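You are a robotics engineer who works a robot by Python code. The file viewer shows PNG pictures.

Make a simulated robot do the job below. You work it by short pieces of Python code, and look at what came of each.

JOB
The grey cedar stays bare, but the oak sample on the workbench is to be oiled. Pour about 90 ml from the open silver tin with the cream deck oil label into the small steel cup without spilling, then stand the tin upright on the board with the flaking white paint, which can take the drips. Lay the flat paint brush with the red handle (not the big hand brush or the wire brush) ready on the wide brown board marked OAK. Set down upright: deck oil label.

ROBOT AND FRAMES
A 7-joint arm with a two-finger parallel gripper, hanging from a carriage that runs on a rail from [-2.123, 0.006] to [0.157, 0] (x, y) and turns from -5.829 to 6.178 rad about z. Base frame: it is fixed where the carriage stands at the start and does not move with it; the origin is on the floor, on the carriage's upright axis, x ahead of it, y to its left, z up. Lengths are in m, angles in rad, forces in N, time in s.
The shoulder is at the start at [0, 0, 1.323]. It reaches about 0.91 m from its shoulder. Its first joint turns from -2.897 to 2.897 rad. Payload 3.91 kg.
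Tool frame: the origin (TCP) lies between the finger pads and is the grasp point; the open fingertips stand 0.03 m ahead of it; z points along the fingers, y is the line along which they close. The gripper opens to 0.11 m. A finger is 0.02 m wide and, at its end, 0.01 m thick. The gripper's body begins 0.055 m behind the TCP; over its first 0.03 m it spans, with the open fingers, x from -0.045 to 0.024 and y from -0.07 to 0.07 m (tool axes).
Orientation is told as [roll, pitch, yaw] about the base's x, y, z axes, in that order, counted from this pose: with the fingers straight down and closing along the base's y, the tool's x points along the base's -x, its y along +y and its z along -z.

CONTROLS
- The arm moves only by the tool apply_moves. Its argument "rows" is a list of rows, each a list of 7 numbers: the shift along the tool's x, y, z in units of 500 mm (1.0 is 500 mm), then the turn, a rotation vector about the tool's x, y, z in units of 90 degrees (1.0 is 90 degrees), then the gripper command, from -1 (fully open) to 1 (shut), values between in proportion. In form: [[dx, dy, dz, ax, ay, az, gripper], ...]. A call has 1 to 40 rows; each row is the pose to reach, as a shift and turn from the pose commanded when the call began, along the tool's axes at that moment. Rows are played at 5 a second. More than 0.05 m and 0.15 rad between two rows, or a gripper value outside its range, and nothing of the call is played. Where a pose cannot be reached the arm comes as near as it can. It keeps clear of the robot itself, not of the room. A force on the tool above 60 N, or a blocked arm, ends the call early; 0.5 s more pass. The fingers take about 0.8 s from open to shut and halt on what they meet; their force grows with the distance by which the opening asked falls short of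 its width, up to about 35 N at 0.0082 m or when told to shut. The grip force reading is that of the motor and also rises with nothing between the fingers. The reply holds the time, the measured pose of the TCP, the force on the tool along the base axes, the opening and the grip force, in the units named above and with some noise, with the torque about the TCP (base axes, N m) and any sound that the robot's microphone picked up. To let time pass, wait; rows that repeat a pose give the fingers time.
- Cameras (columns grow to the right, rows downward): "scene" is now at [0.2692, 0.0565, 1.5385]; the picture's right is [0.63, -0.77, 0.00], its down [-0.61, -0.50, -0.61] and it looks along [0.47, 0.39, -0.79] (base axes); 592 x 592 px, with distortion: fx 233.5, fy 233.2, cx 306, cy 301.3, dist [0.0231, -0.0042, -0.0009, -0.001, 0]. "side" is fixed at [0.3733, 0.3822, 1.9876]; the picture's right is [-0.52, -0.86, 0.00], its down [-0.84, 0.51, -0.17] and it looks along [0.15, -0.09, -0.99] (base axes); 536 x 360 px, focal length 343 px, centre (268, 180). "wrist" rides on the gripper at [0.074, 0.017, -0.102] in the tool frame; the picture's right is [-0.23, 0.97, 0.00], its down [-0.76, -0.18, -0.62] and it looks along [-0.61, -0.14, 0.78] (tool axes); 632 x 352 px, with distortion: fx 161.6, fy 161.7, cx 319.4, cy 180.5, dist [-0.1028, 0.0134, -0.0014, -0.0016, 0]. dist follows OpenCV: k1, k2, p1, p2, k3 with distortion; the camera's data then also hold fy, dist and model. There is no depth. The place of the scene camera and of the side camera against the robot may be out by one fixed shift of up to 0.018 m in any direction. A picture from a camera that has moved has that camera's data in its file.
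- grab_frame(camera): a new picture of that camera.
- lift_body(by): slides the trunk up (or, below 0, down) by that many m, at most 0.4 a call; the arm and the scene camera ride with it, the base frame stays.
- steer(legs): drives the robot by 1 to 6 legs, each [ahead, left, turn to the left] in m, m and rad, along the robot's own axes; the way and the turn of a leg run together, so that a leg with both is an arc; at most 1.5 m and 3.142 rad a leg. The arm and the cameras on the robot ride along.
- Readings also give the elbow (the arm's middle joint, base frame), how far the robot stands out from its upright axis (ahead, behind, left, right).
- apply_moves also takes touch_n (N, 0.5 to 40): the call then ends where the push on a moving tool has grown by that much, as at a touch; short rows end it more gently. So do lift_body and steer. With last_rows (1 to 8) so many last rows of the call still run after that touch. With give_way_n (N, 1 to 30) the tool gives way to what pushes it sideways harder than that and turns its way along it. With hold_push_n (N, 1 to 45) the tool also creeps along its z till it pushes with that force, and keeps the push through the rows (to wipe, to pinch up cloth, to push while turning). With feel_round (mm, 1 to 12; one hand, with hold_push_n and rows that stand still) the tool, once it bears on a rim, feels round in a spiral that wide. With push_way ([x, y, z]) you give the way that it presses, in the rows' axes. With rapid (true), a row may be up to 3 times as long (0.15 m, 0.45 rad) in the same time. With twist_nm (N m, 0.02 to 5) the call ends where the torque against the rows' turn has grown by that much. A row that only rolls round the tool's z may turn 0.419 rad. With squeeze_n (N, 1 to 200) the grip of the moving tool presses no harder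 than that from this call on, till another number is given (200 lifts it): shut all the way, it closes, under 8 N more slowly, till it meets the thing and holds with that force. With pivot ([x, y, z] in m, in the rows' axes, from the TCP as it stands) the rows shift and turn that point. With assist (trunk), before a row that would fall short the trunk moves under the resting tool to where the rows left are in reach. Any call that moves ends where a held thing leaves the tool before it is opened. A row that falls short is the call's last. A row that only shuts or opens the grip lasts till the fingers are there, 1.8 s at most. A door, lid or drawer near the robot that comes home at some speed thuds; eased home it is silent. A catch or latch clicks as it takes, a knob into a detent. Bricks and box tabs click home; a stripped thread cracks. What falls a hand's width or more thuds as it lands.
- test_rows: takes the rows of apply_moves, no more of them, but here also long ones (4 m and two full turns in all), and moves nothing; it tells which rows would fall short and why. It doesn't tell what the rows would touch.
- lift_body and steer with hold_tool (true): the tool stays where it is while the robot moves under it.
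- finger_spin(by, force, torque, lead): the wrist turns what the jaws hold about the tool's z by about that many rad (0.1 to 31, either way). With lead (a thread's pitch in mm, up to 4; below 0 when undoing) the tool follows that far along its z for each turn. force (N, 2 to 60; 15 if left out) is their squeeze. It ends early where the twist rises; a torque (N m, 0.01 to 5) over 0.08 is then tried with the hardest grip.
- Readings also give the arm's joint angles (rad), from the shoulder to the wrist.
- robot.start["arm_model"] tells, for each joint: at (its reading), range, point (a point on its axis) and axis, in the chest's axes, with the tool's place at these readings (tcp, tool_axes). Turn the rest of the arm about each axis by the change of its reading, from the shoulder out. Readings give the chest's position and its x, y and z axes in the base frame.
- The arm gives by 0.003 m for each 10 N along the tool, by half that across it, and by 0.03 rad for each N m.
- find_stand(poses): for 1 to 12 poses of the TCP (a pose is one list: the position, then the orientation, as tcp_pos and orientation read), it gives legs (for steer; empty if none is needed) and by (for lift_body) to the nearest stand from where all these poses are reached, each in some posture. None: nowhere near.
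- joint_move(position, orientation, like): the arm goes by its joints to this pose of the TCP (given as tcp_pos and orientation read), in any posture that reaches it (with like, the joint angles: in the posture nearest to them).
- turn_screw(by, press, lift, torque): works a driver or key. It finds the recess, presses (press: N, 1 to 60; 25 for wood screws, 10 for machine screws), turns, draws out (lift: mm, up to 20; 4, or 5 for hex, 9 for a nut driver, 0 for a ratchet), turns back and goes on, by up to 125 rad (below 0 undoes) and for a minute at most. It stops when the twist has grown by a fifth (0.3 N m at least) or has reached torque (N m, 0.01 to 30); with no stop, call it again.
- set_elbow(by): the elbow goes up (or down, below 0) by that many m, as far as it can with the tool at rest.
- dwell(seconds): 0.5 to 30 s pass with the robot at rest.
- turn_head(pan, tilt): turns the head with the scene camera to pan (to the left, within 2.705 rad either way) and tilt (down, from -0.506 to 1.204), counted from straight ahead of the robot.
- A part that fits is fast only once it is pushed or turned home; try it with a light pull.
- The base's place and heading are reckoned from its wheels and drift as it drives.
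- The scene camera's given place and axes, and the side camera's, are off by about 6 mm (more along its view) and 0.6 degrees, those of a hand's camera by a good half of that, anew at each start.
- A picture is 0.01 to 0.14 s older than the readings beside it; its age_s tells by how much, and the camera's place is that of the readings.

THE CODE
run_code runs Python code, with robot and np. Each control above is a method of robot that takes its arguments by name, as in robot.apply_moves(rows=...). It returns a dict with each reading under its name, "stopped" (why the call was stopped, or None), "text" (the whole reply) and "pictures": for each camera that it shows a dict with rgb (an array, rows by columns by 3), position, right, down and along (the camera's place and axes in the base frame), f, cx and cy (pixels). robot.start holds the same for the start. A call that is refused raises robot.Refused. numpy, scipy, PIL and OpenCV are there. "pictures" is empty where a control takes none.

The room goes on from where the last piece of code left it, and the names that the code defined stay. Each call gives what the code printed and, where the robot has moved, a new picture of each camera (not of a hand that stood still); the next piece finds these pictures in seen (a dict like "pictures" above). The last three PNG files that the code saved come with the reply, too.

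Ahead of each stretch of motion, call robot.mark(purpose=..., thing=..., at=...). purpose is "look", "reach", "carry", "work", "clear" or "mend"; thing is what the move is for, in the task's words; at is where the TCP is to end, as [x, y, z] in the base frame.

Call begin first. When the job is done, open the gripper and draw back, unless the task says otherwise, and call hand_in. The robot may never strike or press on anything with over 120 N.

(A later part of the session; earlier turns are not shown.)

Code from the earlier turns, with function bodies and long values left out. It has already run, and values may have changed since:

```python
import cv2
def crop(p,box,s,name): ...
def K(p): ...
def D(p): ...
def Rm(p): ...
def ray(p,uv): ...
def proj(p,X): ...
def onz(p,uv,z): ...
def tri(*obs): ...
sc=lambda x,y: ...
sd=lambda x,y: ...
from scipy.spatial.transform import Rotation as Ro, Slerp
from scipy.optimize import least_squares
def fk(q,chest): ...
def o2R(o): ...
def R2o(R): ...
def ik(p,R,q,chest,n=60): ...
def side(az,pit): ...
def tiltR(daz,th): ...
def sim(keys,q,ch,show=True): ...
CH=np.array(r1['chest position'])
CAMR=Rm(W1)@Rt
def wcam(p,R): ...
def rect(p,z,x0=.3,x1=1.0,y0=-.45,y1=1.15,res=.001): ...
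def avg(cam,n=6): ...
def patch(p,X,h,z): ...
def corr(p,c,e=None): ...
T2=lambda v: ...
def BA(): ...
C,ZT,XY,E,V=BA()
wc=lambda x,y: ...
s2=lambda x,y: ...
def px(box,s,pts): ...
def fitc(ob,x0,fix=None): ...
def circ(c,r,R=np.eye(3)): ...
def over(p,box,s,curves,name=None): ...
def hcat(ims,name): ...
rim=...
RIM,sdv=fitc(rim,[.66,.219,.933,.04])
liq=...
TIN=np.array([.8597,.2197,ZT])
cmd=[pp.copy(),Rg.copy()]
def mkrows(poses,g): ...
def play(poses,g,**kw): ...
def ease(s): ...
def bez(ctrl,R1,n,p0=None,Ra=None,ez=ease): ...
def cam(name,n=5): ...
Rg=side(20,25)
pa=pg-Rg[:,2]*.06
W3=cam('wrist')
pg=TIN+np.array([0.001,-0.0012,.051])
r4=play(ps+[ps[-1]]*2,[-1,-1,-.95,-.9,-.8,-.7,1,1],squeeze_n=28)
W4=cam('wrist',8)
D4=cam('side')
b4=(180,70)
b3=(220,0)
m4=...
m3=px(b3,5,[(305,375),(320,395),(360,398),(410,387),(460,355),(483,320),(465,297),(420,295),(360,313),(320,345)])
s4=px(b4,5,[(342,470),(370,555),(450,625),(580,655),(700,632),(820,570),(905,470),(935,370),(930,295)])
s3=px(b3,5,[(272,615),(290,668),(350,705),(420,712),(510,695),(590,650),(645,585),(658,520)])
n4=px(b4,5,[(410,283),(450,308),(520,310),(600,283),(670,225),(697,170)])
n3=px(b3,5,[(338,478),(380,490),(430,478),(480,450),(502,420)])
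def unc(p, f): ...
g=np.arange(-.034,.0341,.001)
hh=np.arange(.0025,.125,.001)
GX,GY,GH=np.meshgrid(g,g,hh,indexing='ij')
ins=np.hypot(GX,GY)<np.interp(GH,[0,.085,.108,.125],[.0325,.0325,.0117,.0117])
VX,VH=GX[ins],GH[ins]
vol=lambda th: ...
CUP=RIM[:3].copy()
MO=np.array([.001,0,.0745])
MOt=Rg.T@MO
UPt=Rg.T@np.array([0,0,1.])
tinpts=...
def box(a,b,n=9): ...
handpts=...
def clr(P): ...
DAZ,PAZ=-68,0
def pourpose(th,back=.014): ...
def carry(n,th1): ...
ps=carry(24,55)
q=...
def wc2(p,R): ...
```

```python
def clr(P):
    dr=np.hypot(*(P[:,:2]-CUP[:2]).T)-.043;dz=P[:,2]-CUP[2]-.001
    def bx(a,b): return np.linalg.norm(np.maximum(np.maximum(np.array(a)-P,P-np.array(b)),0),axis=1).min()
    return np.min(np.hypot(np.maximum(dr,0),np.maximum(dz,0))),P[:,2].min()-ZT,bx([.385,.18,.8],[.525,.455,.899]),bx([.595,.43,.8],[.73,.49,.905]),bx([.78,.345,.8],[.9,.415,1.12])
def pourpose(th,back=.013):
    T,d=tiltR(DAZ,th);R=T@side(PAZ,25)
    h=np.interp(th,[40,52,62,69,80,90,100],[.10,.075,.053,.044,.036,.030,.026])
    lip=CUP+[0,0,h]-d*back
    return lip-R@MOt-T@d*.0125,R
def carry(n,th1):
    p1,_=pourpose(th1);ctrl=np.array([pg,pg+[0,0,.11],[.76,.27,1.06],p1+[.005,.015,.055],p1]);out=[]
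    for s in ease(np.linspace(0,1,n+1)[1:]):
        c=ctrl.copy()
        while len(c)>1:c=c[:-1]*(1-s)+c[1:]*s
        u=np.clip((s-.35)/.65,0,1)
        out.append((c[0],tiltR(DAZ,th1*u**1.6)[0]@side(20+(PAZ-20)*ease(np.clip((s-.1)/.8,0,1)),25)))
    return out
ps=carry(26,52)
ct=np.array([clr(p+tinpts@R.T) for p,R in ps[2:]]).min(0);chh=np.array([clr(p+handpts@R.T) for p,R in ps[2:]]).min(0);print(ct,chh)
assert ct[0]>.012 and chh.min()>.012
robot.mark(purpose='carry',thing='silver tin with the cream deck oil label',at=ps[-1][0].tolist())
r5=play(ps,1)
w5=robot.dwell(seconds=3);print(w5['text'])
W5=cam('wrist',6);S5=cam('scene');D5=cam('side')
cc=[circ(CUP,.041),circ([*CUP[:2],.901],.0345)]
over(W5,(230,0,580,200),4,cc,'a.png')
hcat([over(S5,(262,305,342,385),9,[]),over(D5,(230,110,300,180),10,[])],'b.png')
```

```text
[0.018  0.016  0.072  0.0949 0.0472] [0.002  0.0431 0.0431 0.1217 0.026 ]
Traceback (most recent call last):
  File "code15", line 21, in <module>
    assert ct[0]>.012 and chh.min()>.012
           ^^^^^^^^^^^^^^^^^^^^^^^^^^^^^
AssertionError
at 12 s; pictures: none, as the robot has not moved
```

```python
def carry(n,th1):
    p1,_=pourpose(th1);ctrl=np.array([pg,pg+[0,0,.11],[.73,.28,1.07],p1+[-.005,.025,.075],p1]);out=[]
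    for s in ease(np.linspace(0,1,n+1)[1:]):
        c=ctrl.copy()
        while len(c)>1:c=c[:-1]*(1-s)+c[1:]*s
        u=np.clip((s-.35)/.65,0,1)
        out.append((c[0],tiltR(DAZ,th1*u**1.6)[0]@side(20+(PAZ-20)*ease(np.clip((s-.1)/.8,0,1)),25)))
    return out
ps=carry(26,52)
ct=np.array([clr(p+tinpts@R.T) for p,R in ps[2:]]).min(0);A=np.array([clr(p+handpts@R.T) for p,R in ps[2:]]);chh=A.min(0);print(ct,chh,A[:,0])
assert ct[0]>.012 and chh.min()>.012
robot.mark(purpose='carry',thing='silver tin with the cream deck oil label',at=ps[-1][0].tolist())
r5=play(ps,1)
w5=robot.dwell(seconds=3);print(w5['text'])
W5=cam('wrist',6);S5=cam('scene');D5=cam('side')
cc=[circ(CUP,.041),circ([*CUP[:2],.901],.0345)]
over(W5,(230,0,580,200),4,cc,'a.png')
hcat([over(S5,(262,305,342,385),9,[]),over(D5,(230,110,300,180),10,[])],'b.png')
```

```text
[0.018  0.0161 0.072  0.0949 0.0476] [0.0026 0.0431 0.0431 0.1217 0.0264] [0.0297 0.0355 0.0415 0.0497 0.0588 0.0665 0.0722 0.0755 0.0789 0.0822
 0.0823 0.0808 0.0763 0.0656 0.0557 0.0454 0.0347 0.0251 0.0183 0.0122
 0.0058 0.0035 0.0026 0.0026]
Traceback (most recent call last):
  File "code16", line 12, in <module>
    assert ct[0]>.012 and chh.min()>.012
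           ^^^^^^^^^^^^^^^^^^^^^^^^^^^^^
AssertionError
at 12 s; pictures: none, as the robot has not moved
```

```python
def pourpose(th,back=.013,h=None,paz=None):
    T,d=tiltR(DAZ,th);R=T@side(PAZ if paz is None else paz,25)
    if h is None: h=np.interp(th,[40,55,62,69,80,90,100],[.115,.082,.056,.044,.036,.030,.026])
    lip=CUP+[0,0,h]-d*back
    return lip-R@MOt-T@d*.0125,R
for paz in (0,-6):
  for th in (40,50,55,58,62,66,69,75,80,90,100):
    p,R=pourpose(th,paz=paz);print(paz,th,np.round(clr(p+tinpts@R.T),3),np.round(clr(p+handpts@R.T),3))
PAZ=-6
ps=carry(26,55)
ct=np.array([clr(p+tinpts@R.T) for p,R in ps[2:]]).min(0);A=np.array([clr(p+handpts@R.T) for p,R in ps[2:]]);chh=A.min(0);print(ct,chh,A[:,0])
```

```text
0 40 [0.028 0.065 0.09  0.116 0.125] [0.013 0.075 0.073 0.139 0.116]
0 50 [0.029 0.056 0.081 0.104 0.125] [0.007 0.059 0.058 0.132 0.117]
0 55 [0.027 0.053 0.078 0.099 0.125] [0.008 0.053 0.051 0.129 0.117]
0 58 [0.021 0.046 0.073 0.094 0.125] [0.009 0.045 0.044 0.124 0.117]
0 62 [0.013 0.038 0.068 0.088 0.125] [0.014 0.034 0.034 0.118 0.117]
0 66 [0.01  0.039 0.067 0.086 0.125] [0.018 0.032 0.031 0.116 0.117]
0 69 [0.008 0.039 0.067 0.084 0.125] [0.02  0.031 0.03  0.115 0.117]
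0 75 [0.008 0.046 0.07  0.084 0.125] [0.025 0.035 0.032 0.115 0.116]
0 80 [0.008 0.053 0.073 0.084 0.125] [0.028 0.038 0.035 0.114 0.115]
0 90 [0.011 0.068 0.082 0.088 0.125] [0.029 0.045 0.043 0.11  0.114]
0 100 [0.014 0.071 0.095 0.098 0.125] [0.021 0.055 0.053 0.108 0.113]
-6 40 [0.028 0.065 0.09  0.116 0.125] [0.013 0.075 0.076 0.138 0.111]
-6 50 [0.029 0.056 0.081 0.104 0.125] [0.006 0.06  0.063 0.131 0.113]
-6 55 [0.027 0.053 0.078 0.099 0.125] [0.008 0.053 0.057 0.128 0.113]
-6 58 [0.021 0.046 0.073 0.094 0.125] [0.011 0.045 0.049 0.123 0.113]
-6 62 [0.013 0.038 0.068 0.088 0.125] [0.015 0.034 0.039 0.117 0.113]
-6 66 [0.01  0.039 0.067 0.085 0.125] [0.02  0.032 0.037 0.116 0.113]
-6 69 [0.008 0.039 0.067 0.084 0.125] [0.023 0.031 0.036 0.115 0.113]
-6 75 [0.008 0.046 0.07  0.084 0.125] [0.028 0.035 0.04  0.115 0.112]
-6 80 [0.008 0.053 0.073 0.084 0.125] [0.031 0.038 0.043 0.115 0.112]
-6 90 [0.011 0.068 0.082 0.088 0.125] [0.034 0.045 0.052 0.112 0.111]
-6 100 [0.014 0.071 0.095 0.097 0.125] [0.025 0.055 0.06  0.111 0.109]
[0.0272 0.0161 0.0779 0.0991 0.0472] [0.0079 0.0449 0.0566 0.1277 0.0262] [0.0297 0.0355 0.0415 0.0498 0.0591 0.067  0.073  0.0766 0.0806 0.0844
 0.0858 0.0855 0.0794 0.0704 0.0619 0.0525 0.0427 0.0339 0.0273 0.0208
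 0.0139 0.009  0.0079 0.0079]
at 12 s; pictures: none, as the robot has not moved
```

```python
PAZ=-3
def pourpose(th,back=None,h=None):
    T,d=tiltR(DAZ,th);R=T@side(PAZ,25)
    if h is None: h=np.interp(th,[40,55,62,69,80,90,100],[.115,.078,.056,.044,.036,.030,.026])
    if back is None: back=np.interp(th,[55,65],[.023,.013])
    lip=CUP+[0,0,h]-d*back
    return lip-R@MOt-T@d*.0125,R
ps=carry(26,55)
ct=np.array([clr(p+tinpts@R.T) for p,R in ps[2:]]).min(0);A=np.array([clr(p+handpts@R.T) for p,R in ps[2:]]);chh=A.min(0);print(ct,chh)
assert ct[0]>.012 and chh.min()>.012
robot.mark(purpose='carry',thing='silver tin with the cream deck oil label',at=ps[-1][0].tolist())
r5=play(ps,1)
w5=robot.dwell(seconds=3);print(w5['text'])
W5=cam('wrist',6);S5=cam('scene');D5=cam('side')
cc=[circ(CUP,.041),circ([*CUP[:2],.901],.0345)]
over(W5,(230,0,580,200),4,cc,'a.png')
hcat([over(S5,(262,305,342,385),9,[]),over(D5,(230,110,300,180),10,[])],'b.png')
```

```text
[0.0296 0.0161 0.0724 0.0891 0.0453] [0.0167 0.0449 0.0486 0.1185 0.0243]
time: 17.3
tcp_pos: [0.6254, 0.3042, 0.9818]
orientation: [-0.931, 0.386, 2.375]
contact_force: [-0.5, 0.6, -1.6]
torque: [-0.02, -0.02, -0.02]
gripper_width: 0.0662
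grip_force: 27.5
joint angles: [0.639, 0.393, -1.477, 1.955, -0.017, -1.073, -1.543]
elbow: [0.2904, -0.0541, 0.9953]
joints allow a turn about the tool's z of: [4.887, -3.316]
trunk travel left (down, up): [-0.246, 0.334]
robot x, y, heading: [0.152, -0.0015, 0.0]
stands out: [0.51, 0.099, 0.35, 0.125]
chest position: [0.1509, -0.0006, 1.3243]
chest axes: [[1.0, 0.0014, 0.0], [-0.0014, 1.0, 0.0], [0.0, 0.0, 1.0]]
head pan, tilt: [0.684, 0.913]
cmd [0.624  0.3042 0.9832] [-0.9279  0.3828  2.3804] stopped None
time: 20.3
tcp_pos: [0.6253, 0.3042, 0.982]
orientation: [-0.932, 0.387, 2.375]
contact_force: [0.1, 0.5, -3.0]
mean force: [0.0, -0.01, -2.5]
torque: [0.01, -0.02, -0.01]
gripper_width: 0.0662
grip_force: 27.7
joint angles: [0.637, 0.393, -1.477, 1.955, -0.017, -1.075, -1.543]
elbow: [0.2888, -0.0529, 0.9976]
trunk travel left (down, up): [-0.246, 0.334]
robot x, y, heading: [0.152, -0.0015, 0.0]
stands out: [0.509, 0.099, 0.35, 0.125]
chest position: [0.1508, -0.0007, 1.3243]
chest axes: [[1.0, 0.0014, -0.0001], [-0.0014, 1.0, -0.0001], [0.0001, 0.0001, 1.0]]
head pan, tilt: [0.684, 0.913]
at 20 s; pictures: scene, wrist, side, a.png, b.png
```

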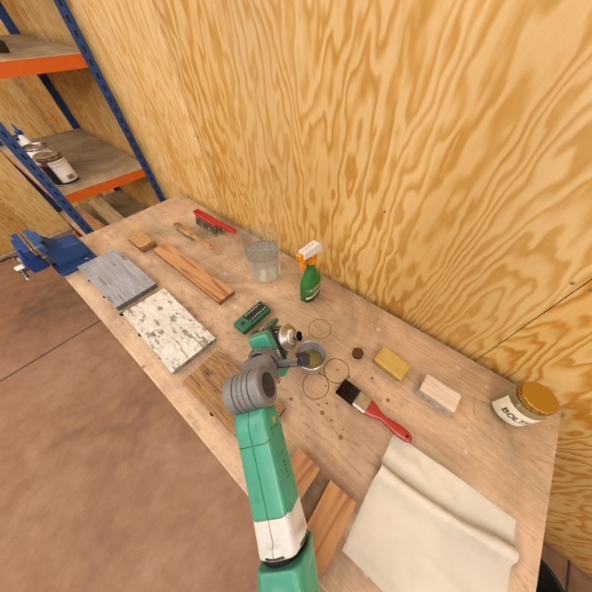

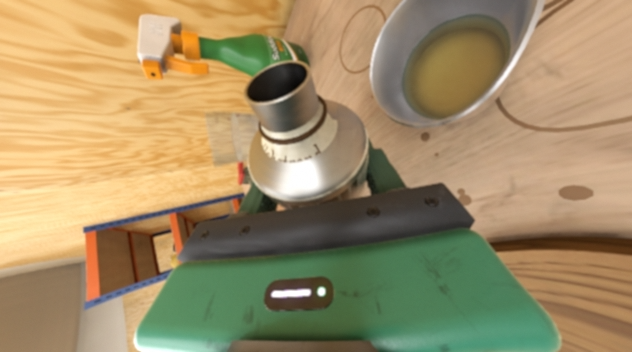

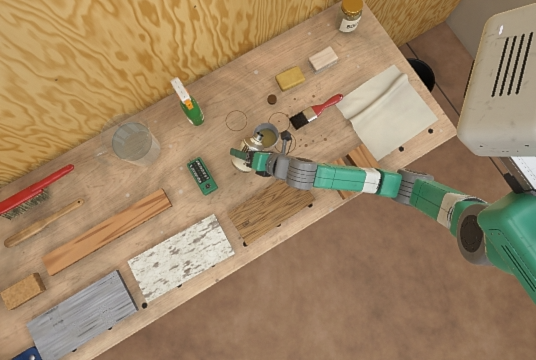

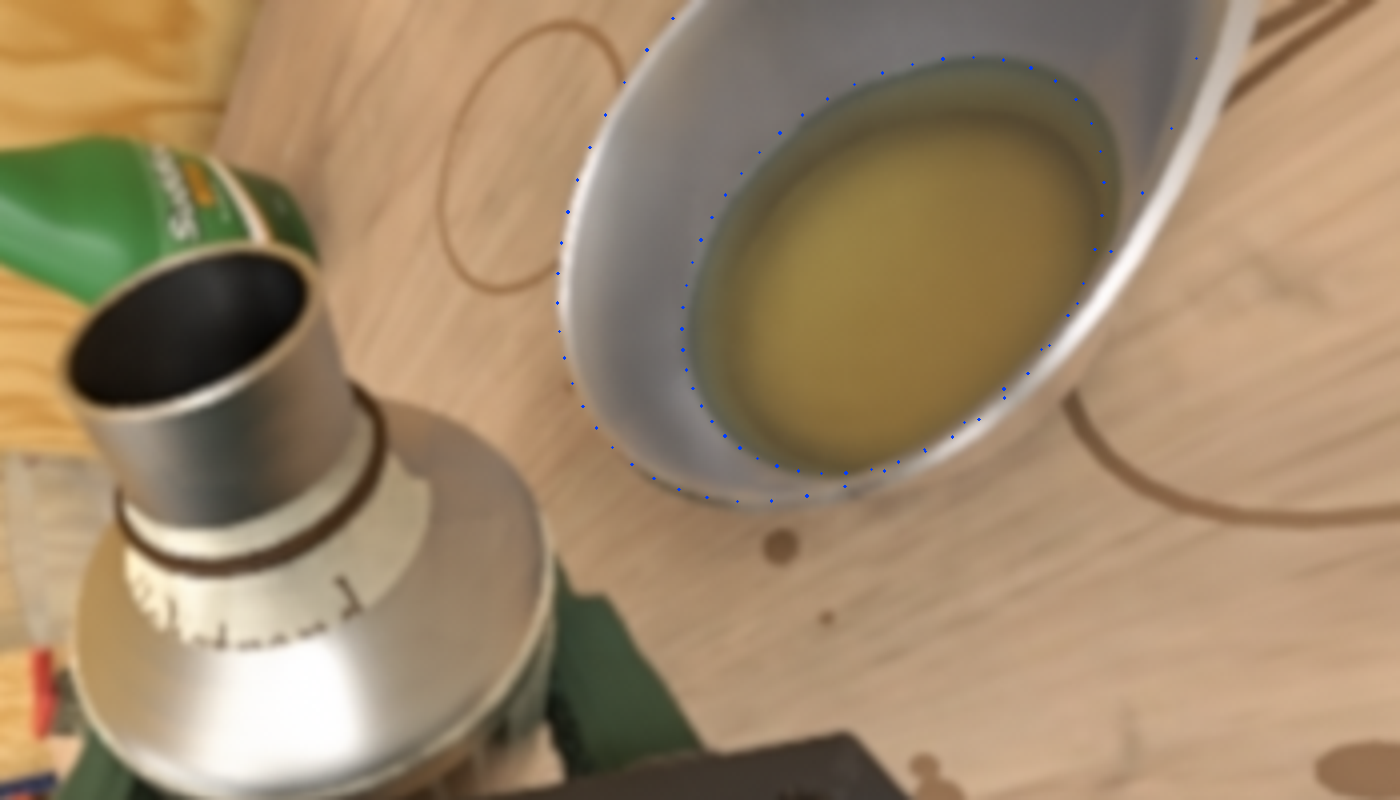

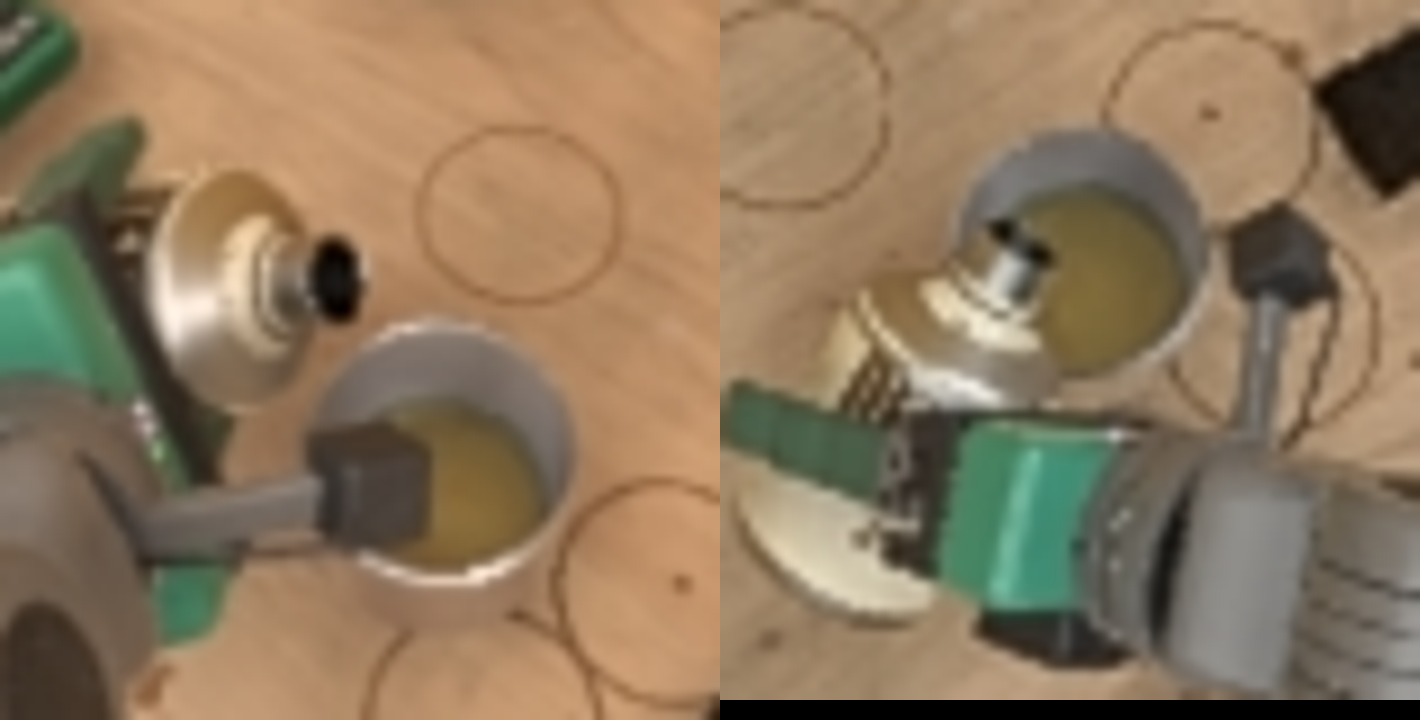

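```python
b5=(230,0)
rim5=px(b5,4,[(690,8),(632,85),(590,170),(567,270),(572,370),(610,440),(680,490),(770,507),(860,488),(940,450),(1020,390),(1100,305),(1170,200),(1220,90),(1242,10)])
liq5=px(b5,4,[(686,330),(700,255),(745,178),(820,108),(900,68),(990,55),(1070,78),(1112,135),(1122,195),(700,400),(750,455),(820,477)])
print('rim5 alone',fitc([(W5,rim5)],RIM,{2:.937}),fitc([(W5,rim5)],RIM,{3:.0412}))
RIM2,s_=fitc(rim+[(W5,rim5)],RIM);print('all',RIM2,s_)
print('liq',fitc(liq+[(W5,liq5)],[.66,.219,.9,.035]))
R5,_=fitc([(W5,rim5)],RIM,{3:.0412})
print('liq5',fitc([(W5,liq5)],[.66,.219,.9,.035],{0:R5[0],1:R5[1]}),fitc([(W5,liq5)],[.66,.219,.9,.035],{3:.0345}))
print('dot',onz(W5,px(b5,4,[(781,546)])[0],ZT),XY[3],'ring',onz(W5,px(b5,4,[(535,160)])[0],ZT),XY[19])
print('mouth',tri((S5,(262+337/9-.5,305+278/9-.5)),(D5,(230+(1022-720)/10-.5,110+243/10-.5)),(W5,(277,81.5))),cmd[0]+cmd[1]@MOt)
print(W5['position'])
```

```text
rim5 alone (array([0.6575, 0.2184, 0.937 , 0.0411]), np.float64(0.0002942515244574148)) (array([0.6577, 0.2184, 0.9367, 0.0412]), np.float64(0.0002950119205723344))
all [0.6584 0.2191 0.9372 0.0412] 0.0008334161807760983
liq (array([0.6583, 0.2188, 0.901 , 0.0348]), np.float64(0.0005322899262007729))
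liq5 (array([0.6577, 0.2184, 0.9011, 0.0347]), np.float64(0.00029163358533566814)) (array([0.6571, 0.2186, 0.9023, 0.0345]), np.float64(0.0001408712665856928))
dot [0.6276 0.2614 0.8768] [0.6292 0.2624] ring [0.7653 0.2652 0.8768] [0.7697 0.2697]
mouth (array([0.6475, 0.2476, 1.0231]), [np.float64(0.0006546429722275387), np.float64(0.0007596732281751393), np.float64(0.0008353558025919068)]) [0.6477 0.2475 1.0254]
[0.5957 0.2056 1.0496]
at 20 s; pictures: none, as the robot has not moved
```

```python
CUP=np.array([.6582,.2188,.9375])
def level(p,c=(.6577,.2184),show=None):
    lab=cv2.cvtColor(cv2.GaussianBlur(p['rgb'],(0,0),.8),cv2.COLOR_RGB2LAB).astype(np.float32)
    yel=lab[...,2]-lab[...,1];pts=[]
    from scipy.ndimage import map_coordinates as mc
    for a in np.radians(np.arange(0,360,6)):
        u=np.array([np.cos(a),np.sin(a)])
        v=np.array(c)-p['position'][:2];v/=np.linalg.norm(v)
        if u@v<-.3: continue
        zs=np.arange(.934,.885,-.0002);rr=np.interp(zs,[.88,.934],[.033,.036])
        uv=proj(p,np.c_[np.array(c)+rr[:,None]*u,zs]);H,W_=yel.shape
        ok=(uv[:,0]>1)&(uv[:,0]<W_-2)&(uv[:,1]>1)&(uv[:,1]<H-2)
        if ok.sum()<60: continue
        uv=uv[ok];y=mc(yel,[uv[:,1],uv[:,0]],order=1)
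        i=np.where(y>7)[0]
        if len(i) and i[0]>5: pts.append(uv[i[0]])
    if len(pts)<5: return None
    f=lambda x:[np.linalg.norm(onz(p,uv,x[0])[:2]-c)-x[1] for uv in pts]
    s=least_squares(f,[.91,.035],loss='soft_l1',f_scale=.0004)
    s1=least_squares(lambda x:f([x[0],.035]),[.91],loss='soft_l1',f_scale=.0004)
    return s.x,s1.x,len(pts)
print(level(W5),level(S2c:=V['S2']),level(V['D']))
ths=list(np.interp(np.arange(1,26),[0,1,3,7,9,25],[55,55.8,59,66,68,76]))
robot.mark(purpose='work',thing='pour deck oil from the tin into the small steel cup',at=pourpose(84)[0].tolist())
r6=play([pourpose(t) for t in ths],1)
Wa=corr(r6['pictures']['wrist'],C['w']) if 'wrist' in r6['pictures'] else cam('wrist',1)
print(level(Wa))
crop(Wa,(230,0,580,200),4,'a.png')
```

```text
(array([0.8989, 0.035 ]), array([0.8989]), 35) (array([0.9017, 0.0372]), array([0.907]), 24) (array([0.8968, 0.0374]), array([0.9049]), 30)
time: 25.6
tcp_pos: [0.6246, 0.2998, 0.9702]
orientation: [-1.075, 0.048, 2.352]
contact_force: [-0.1, 0.0, -2.2]
torque: [0.03, 0.02, 0.02]
gripper_width: 0.0662
grip_force: 28.1
joint angles: [0.853, 0.312, -1.548, 1.927, 0.265, -0.843, -1.553]
elbow: [0.2524, -0.0596, 0.9859]
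joints allow a turn about the tool's z of: [4.887, -3.84]
trunk travel left (down, up): [-0.246, 0.334]
robot x, y, heading: [0.152, -0.0015, 0.0]
stands out: [0.512, 0.1, 0.34, 0.13]
chest position: [0.1507, -0.0007, 1.3243]
chest axes: [[1.0, 0.0014, -0.0002], [-0.0014, 1.0, -0.0002], [0.0002, 0.0002, 1.0]]
head pan, tilt: [0.684, 0.913]
cmd [0.6244 0.3006 0.9712] [-1.0765  0.046   2.3483] stopped None
(array([0.8984, 0.035 ]), array([0.8984]), 15)
at 26 s; pictures: scene, wrist, side, a.png
```

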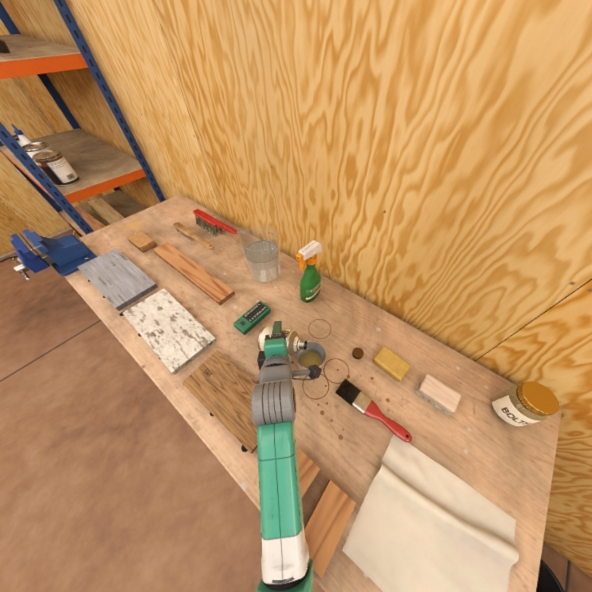

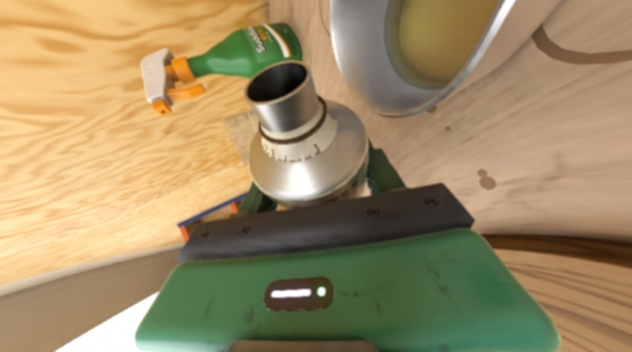

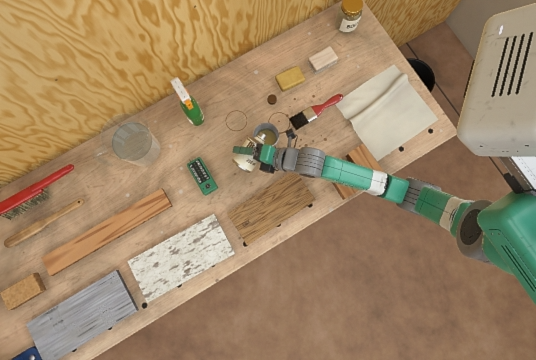

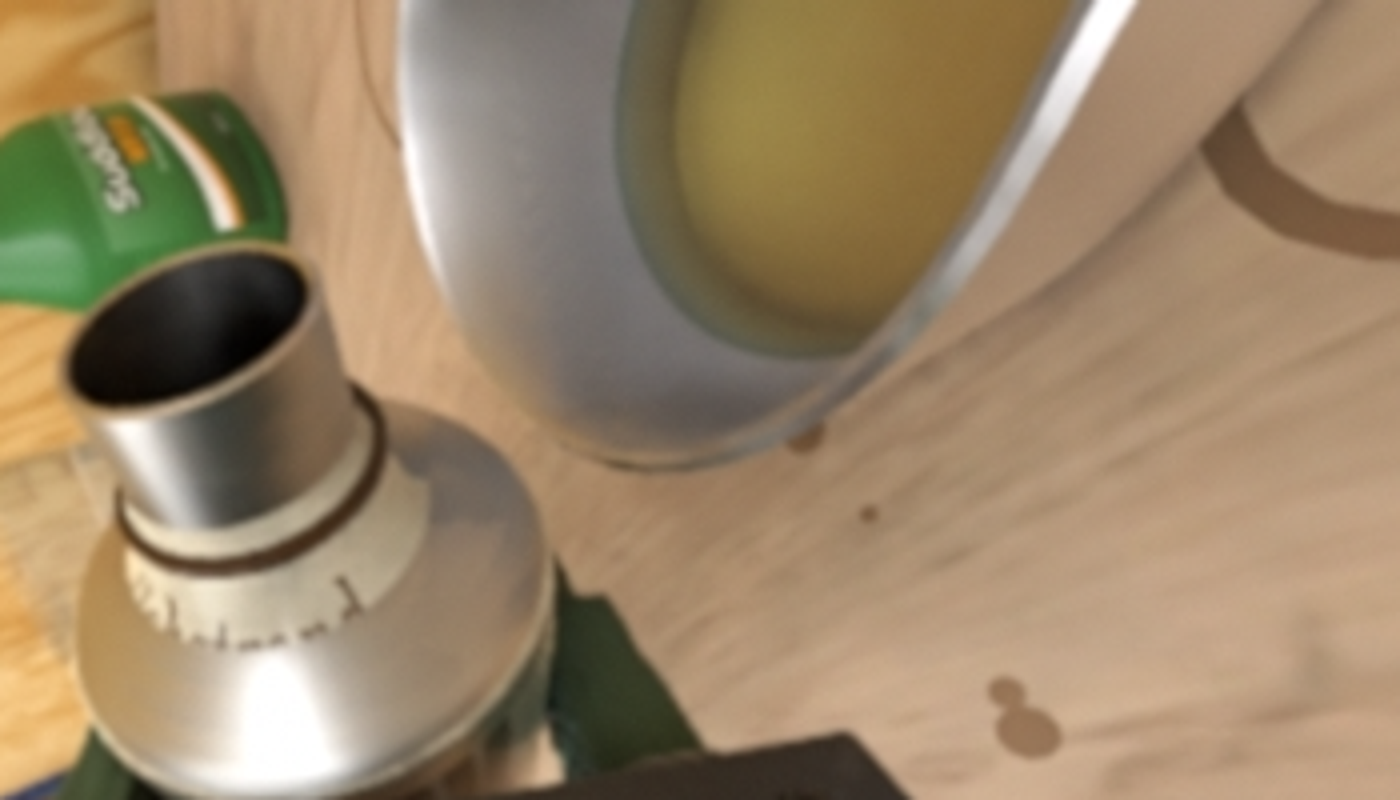

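```python
W6=cam('wrist',4)
ths=list(np.linspace(76,84,13)[1:])
r7=play([pourpose(t) for t in ths],1)
Wb=corr(r7['pictures']['wrist'],C['w']) if 'wrist' in r7['pictures'] else cam('wrist',1)
print(level(Wb))
crop(Wb,(230,0,580,200),4,'a.png')
```

```text
time: 29.1
tcp_pos: [0.626, 0.2986, 0.9758]
orientation: [-1.133, -0.082, 2.35]
contact_force: [-0.1, 1.0, -2.6]
torque: [-0.02, 0.05, -0.03]
gripper_width: 0.0662
grip_force: 26.9
joint angles: [0.916, 0.304, -1.573, 1.918, 0.391, -0.768, -1.553]
elbow: [0.2471, -0.0611, 0.9835]
joints allow a turn about the tool's z of: [4.887, -4.014]
trunk travel left (down, up): [-0.246, 0.334]
robot x, y, heading: [0.152, -0.0015, 0.0]
stands out: [0.513, 0.099, 0.336, 0.134]
chest position: [0.1508, -0.0007, 1.3243]
chest axes: [[1.0, 0.0014, -0.0002], [-0.0014, 1.0, -0.0001], [0.0002, 0.0001, 1.0]]
head pan, tilt: [0.684, 0.913]
cmd [0.6244 0.3006 0.9764] [-1.1301 -0.083   2.3493] stopped None
(array([0.9058, 0.0363]), array([0.9075]), 14)
at 29 s; pictures: scene, wrist, side, a.png
```

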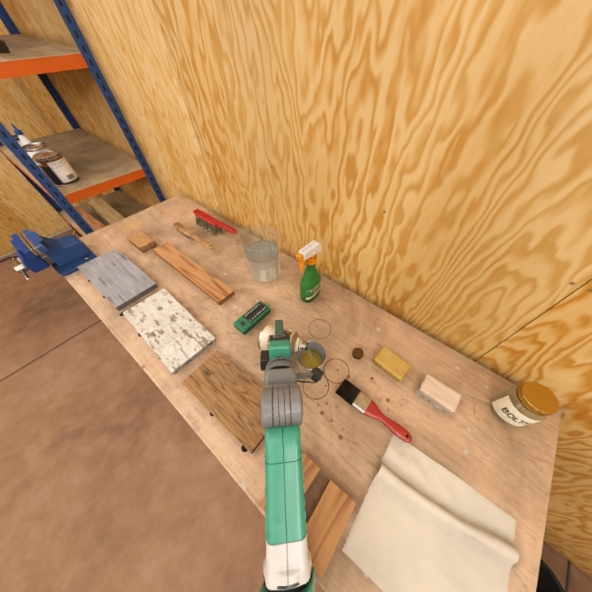

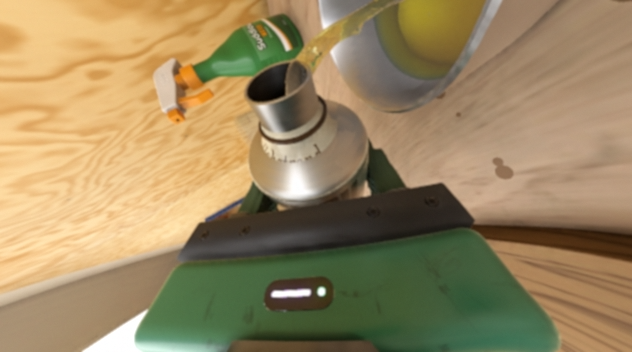

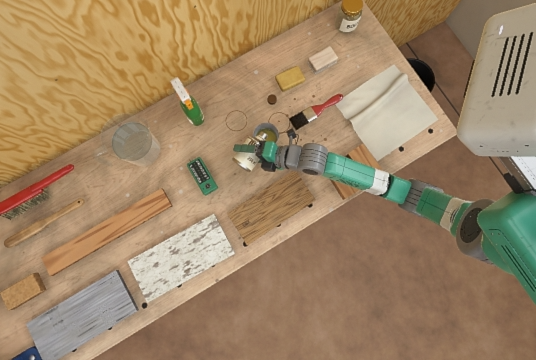

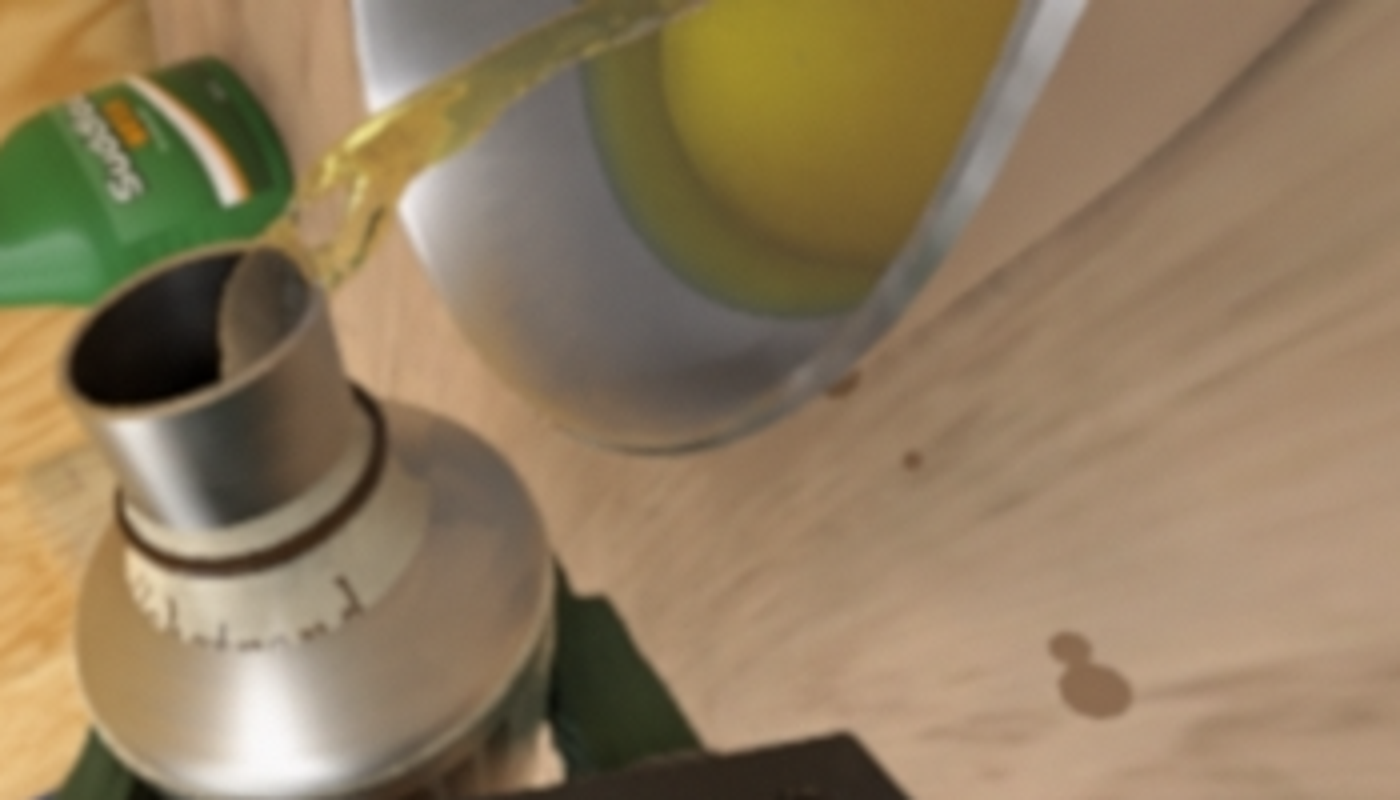

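```python
r8=play([pourpose(t) for t in np.linspace(84,86.5,9)[1:]],1)
from scipy.ndimage import map_coordinates as mc
rz=lambda z:.0347+.147*(z-.901)
def level2(p,c=np.array([.6577,.2184]),thr=4):
    lab=cv2.cvtColor(cv2.GaussianBlur(p['rgb'],(0,0),.8),cv2.COLOR_RGB2LAB).astype(np.float32)
    yel=lab[...,2]-lab[...,1];out=[];H,W_=yel.shape
    v=c-p['position'][:2];v/=np.linalg.norm(v);zs=np.arange(.930,.885,-.0002)
    for a in np.radians(np.arange(0,360,6)):
        u=np.array([np.cos(a),np.sin(a)])
        if u@v<.5: continue
        uv=proj(p,np.c_[c+rz(zs)[:,None]*u,zs])
        ok=(uv[:,0]>1)&(uv[:,0]<W_-2)&(uv[:,1]>1)&(uv[:,1]<H-2)
        if ok.sum()<60: continue
        y=mc(yel,[uv[ok,1],uv[ok,0]],order=1);i=np.where(y>thr)[0]
        if len(i) and i[0]>2: out.append(zs[ok][i[0]])
    return (round(float(np.median(out)),4),round(float(np.std(out)),4),len(out)) if out else None
ml=lambda z,z0=.901:np.pi*(z-z0)/3*(rz(z)**2+rz(z)*rz(z0)+rz(z0)**2)*1e6
Wc=corr(r8['pictures']['wrist'],C['w'])
for n,p in (('W5',W5),('W6',W6),('b',Wb),('seen',corr(seen['wrist'],C['w'])),('c',Wc)):
    l=level2(p);print(n,l,ml(l[0]))
crop(Wc,(230,0,580,200),3,'a.png')
```

```text
time: 34.2
tcp_pos: [0.6254, 0.3001, 0.9782]
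orientation: [-1.142, -0.121, 2.352]
contact_force: [0.8, 0.4, -1.4]
torque: [0.01, -0.02, 0.0]
gripper_width: 0.0662
grip_force: 26.9
joint angles: [0.92, 0.304, -1.569, 1.918, 0.424, -0.759, -1.546]
elbow: [0.2471, -0.0611, 0.9835]
joints allow a turn about the tool's z of: [4.887, -4.014]
trunk travel left (down, up): [-0.246, 0.334]
robot x, y, heading: [0.152, -0.0015, 0.0]
stands out: [0.513, 0.099, 0.336, 0.134]
chest position: [0.1509, -0.0007, 1.3243]
chest axes: [[1.0, 0.0014, 0.0], [-0.0014, 1.0, -0.0001], [0.0, 0.0001, 1.0]]
head pan, tilt: [0.684, 0.913]
cmd [0.6245 0.3003 0.9782] [-1.147  -0.1233  2.351 ] stopped None
Traceback (most recent call last):
  File "code22", line 19, in <module>
    Wc=corr(r8['pictures']['wrist'],C['w'])
            ~~~~~~~~~~~~~~^^^^^^^^^
KeyError: 'wrist'
at 34 s; pictures: scene, wrist, side
```

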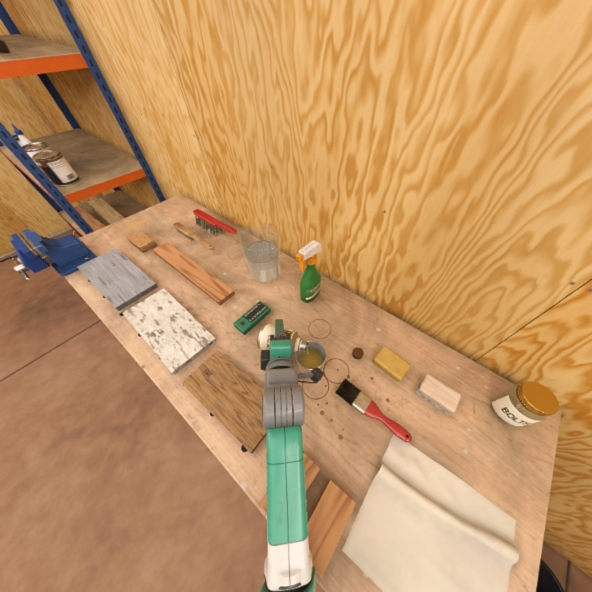

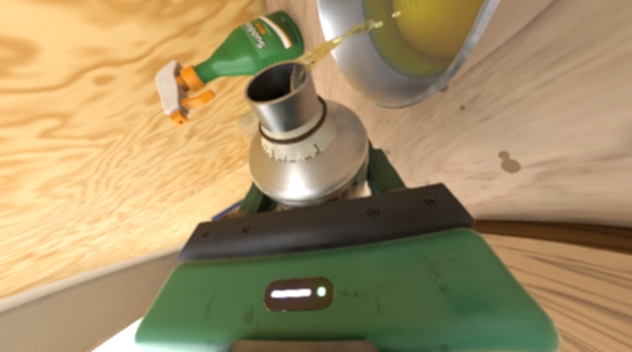

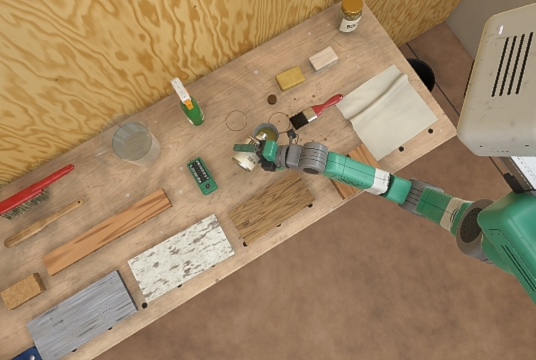

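```python
Wc=corr(seen['wrist'],C['w']);Sc=corr(seen['scene'],C['s'])
for n,p in (('W5',W5),('W6',W6),('b',Wb),('c',Wc),('S5',S5),('Sc',Sc)):
    l=level2(p,thr=4 if n[0]!='S' else 10);print(n,l,l and ml(l[0]))
z=level2(Wc)[0]
over(Wc,(280,0,530,130),5,[circ([.6577,.2184,.937],.0412),circ([.6577,.2184,z],rz(z))],'a.png')
```

```text
W5 (0.9012, 0.0006, 16) 0.7571932386819064
W6 (0.9, 0.0086, 7) -3.766757977186126
b (0.9072, 0.0069, 3) 24.074506024482414
c (0.9133, 0.0041, 4) 48.99447570722401
S5 (0.9006, 0.0012, 15) -1.5105415755590355
Sc (0.915, 0.0019, 15) 56.16162804845475
at 34 s; pictures: a.png
```

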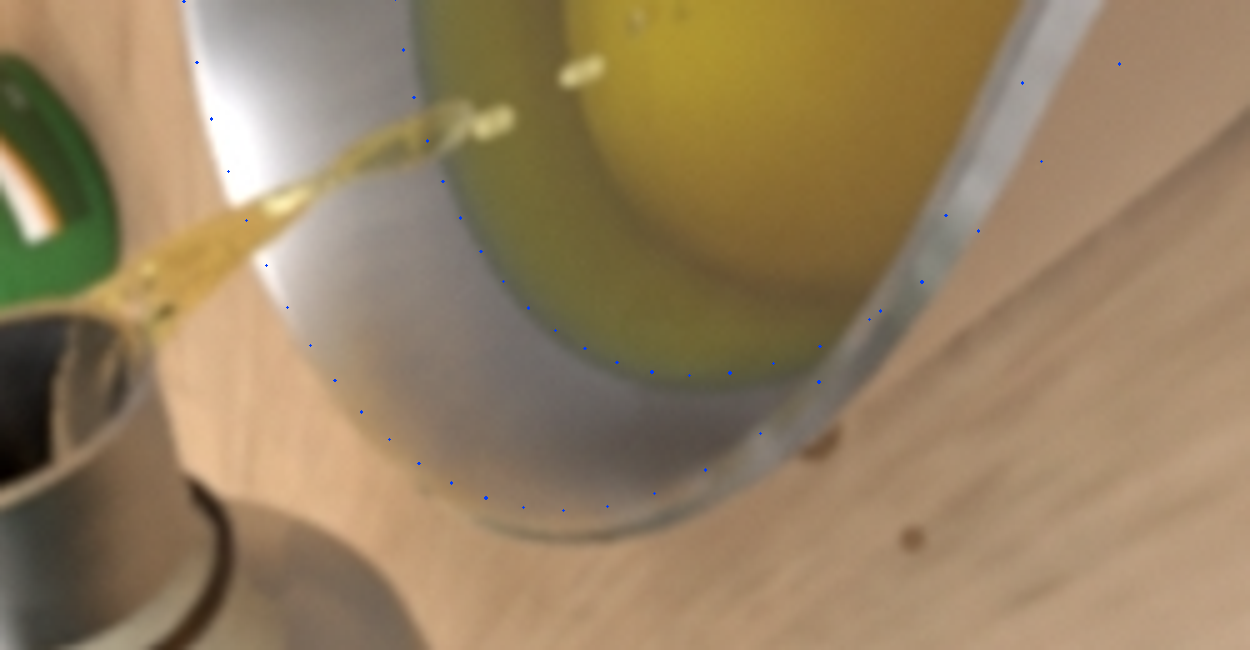

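```python
th=90.0
r9=play([pourpose(t) for t in np.linspace(86.5,th,8)[1:]],1)
def sread():
    p=dict(S5);p['rgb']=robot.grab_frame(camera='scene')['pictures']['scene']['rgb'];l=level2(p,thr=10);return ml(l[0],.9006),l
import time
hist=[];t0=time.time()
while time.time()-t0<4 and len(hist)<12:
    v,l=sread();hist.append(v);print(round(time.time()-t0,1),round(v),l)
    if v>=91 or (len(hist)>1 and np.mean(hist[-2:])>=88): break
done=hist[-1]>=86
if done:
    r10=play([pourpose(t) for t in (87,82,77,73,70)],1);th=70
Wd=cam('wrist',3 if done else 1);print(level2(Wd),sread())
crop(Wd,(280,0,580,150),4,'a.png')
```

```text
time: 39.0
tcp_pos: [0.6261, 0.299, 0.9794]
orientation: [-1.171, -0.181, 2.357]
contact_force: [-0.6, -0.2, -1.2]
torque: [0.01, 0.03, -0.04]
gripper_width: 0.066
grip_force: 27.7
joint angles: [0.944, 0.305, -1.58, 1.908, 0.489, -0.721, -1.548]
elbow: [0.2438, -0.0656, 0.9851]
joints allow a turn about the tool's z of: [4.887, -4.014]
trunk travel left (down, up): [-0.246, 0.334]
robot x, y, heading: [0.152, -0.0015, 0.0]
stands out: [0.515, 0.099, 0.333, 0.137]
chest position: [0.1508, -0.0006, 1.3243]
chest axes: [[1.0, 0.0014, -0.0001], [-0.0014, 1.0, -0.0001], [0.0001, 0.0001, 1.0]]
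head pan, tilt: [0.684, 0.913]
cmd [0.6248 0.2997 0.9807] [-1.1709 -0.1796  2.3546] stopped None
3.0 79 (0.92, 0.0024, 13)
6.1 80 (0.9202, 0.0019, 13)
(0.9198, 0.0041, 4) (81.97917325675837, (0.9206, 0.0009, 12))
at 40 s; pictures: scene, wrist, side, a.png
```

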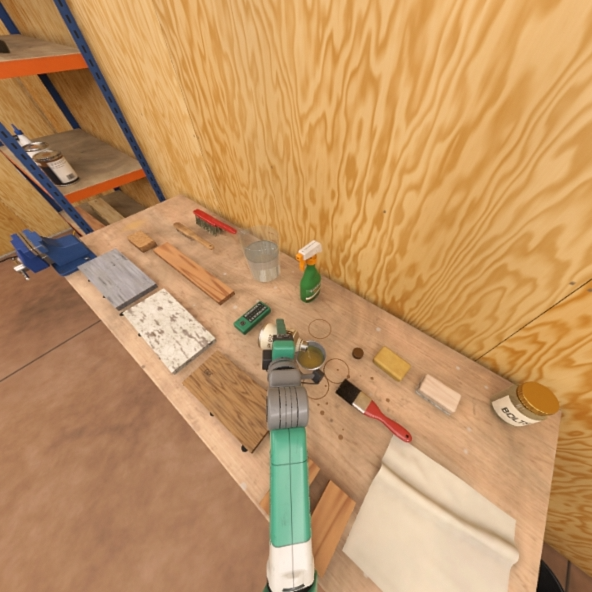

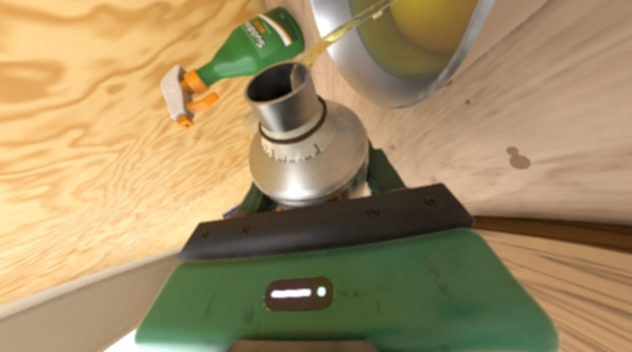

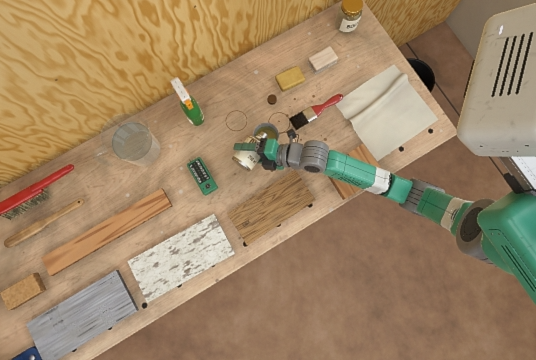

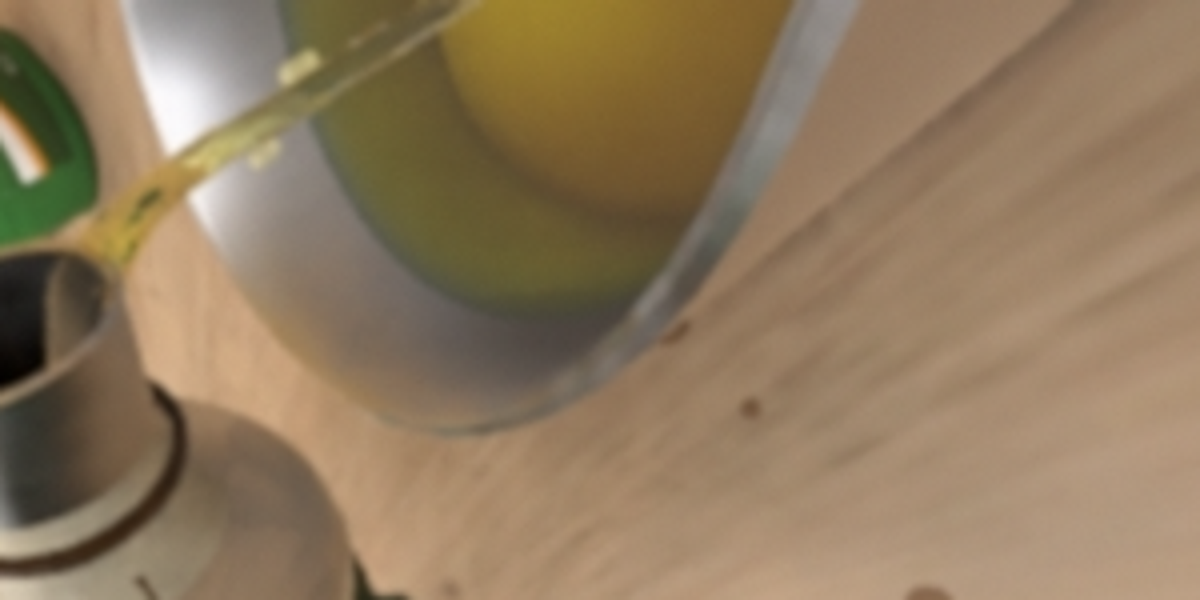

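```python
v,l=sread();print(v,l)
ths=[87,82,77,72,68,66] if v>=86 else [90.5,90.7,90.7,87,82,77,72,68,66]
r10=play([pourpose(t) for t in ths],1);th=66
w10=robot.dwell(seconds=3);print(w10['mean force'] if 'mean force' in w10 else w10['text'])
We=cam('wrist',5);Se=cam('scene',3);De=cam('side',3)
print(level2(We),level2(Se,thr=10),level2(De,thr=10),level2(D5,thr=10))
crop(We,(230,0,580,200),4,'a.png')
hcat([over(Se,(262,305,342,385),9,[]),over(De,(230,110,300,180),10,[])],'b.png')
```

```text
94.5393868624256 (0.9234, 0.0032, 13)
time: 44.1
tcp_pos: [0.6256, 0.2982, 0.9682]
orientation: [-1.01, 0.209, 2.356]
contact_force: [-0.3, 0.3, -1.4]
torque: [0.02, -0.04, 0.02]
gripper_width: 0.066
grip_force: 27.5
joint angles: [0.782, 0.328, -1.524, 1.936, 0.124, -0.93, -1.566]
elbow: [0.2631, -0.0579, 0.9879]
joints allow a turn about the tool's z of: [4.887, -3.491]
trunk travel left (down, up): [-0.246, 0.334]
robot x, y, heading: [0.152, -0.0015, 0.0]
stands out: [0.511, 0.1, 0.342, 0.127]
chest position: [0.1508, -0.0005, 1.3243]
chest axes: [[1.0, 0.0014, -0.0001], [-0.0014, 1.0, 0.0001], [0.0001, -0.0001, 1.0]]
head pan, tilt: [0.684, 0.913]
cmd [0.6252 0.2987 0.9684] [-1.0084  0.2069  2.3569] stopped None
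[-0.07, 0.06, -1.63]
(0.9202, 0.0004, 10) (0.9201, 0.002, 20) (0.9176, 0.0038, 20) (0.8971, 0.0022, 18)
at 47 s; pictures: scene, wrist, side, a.png, b.png
```

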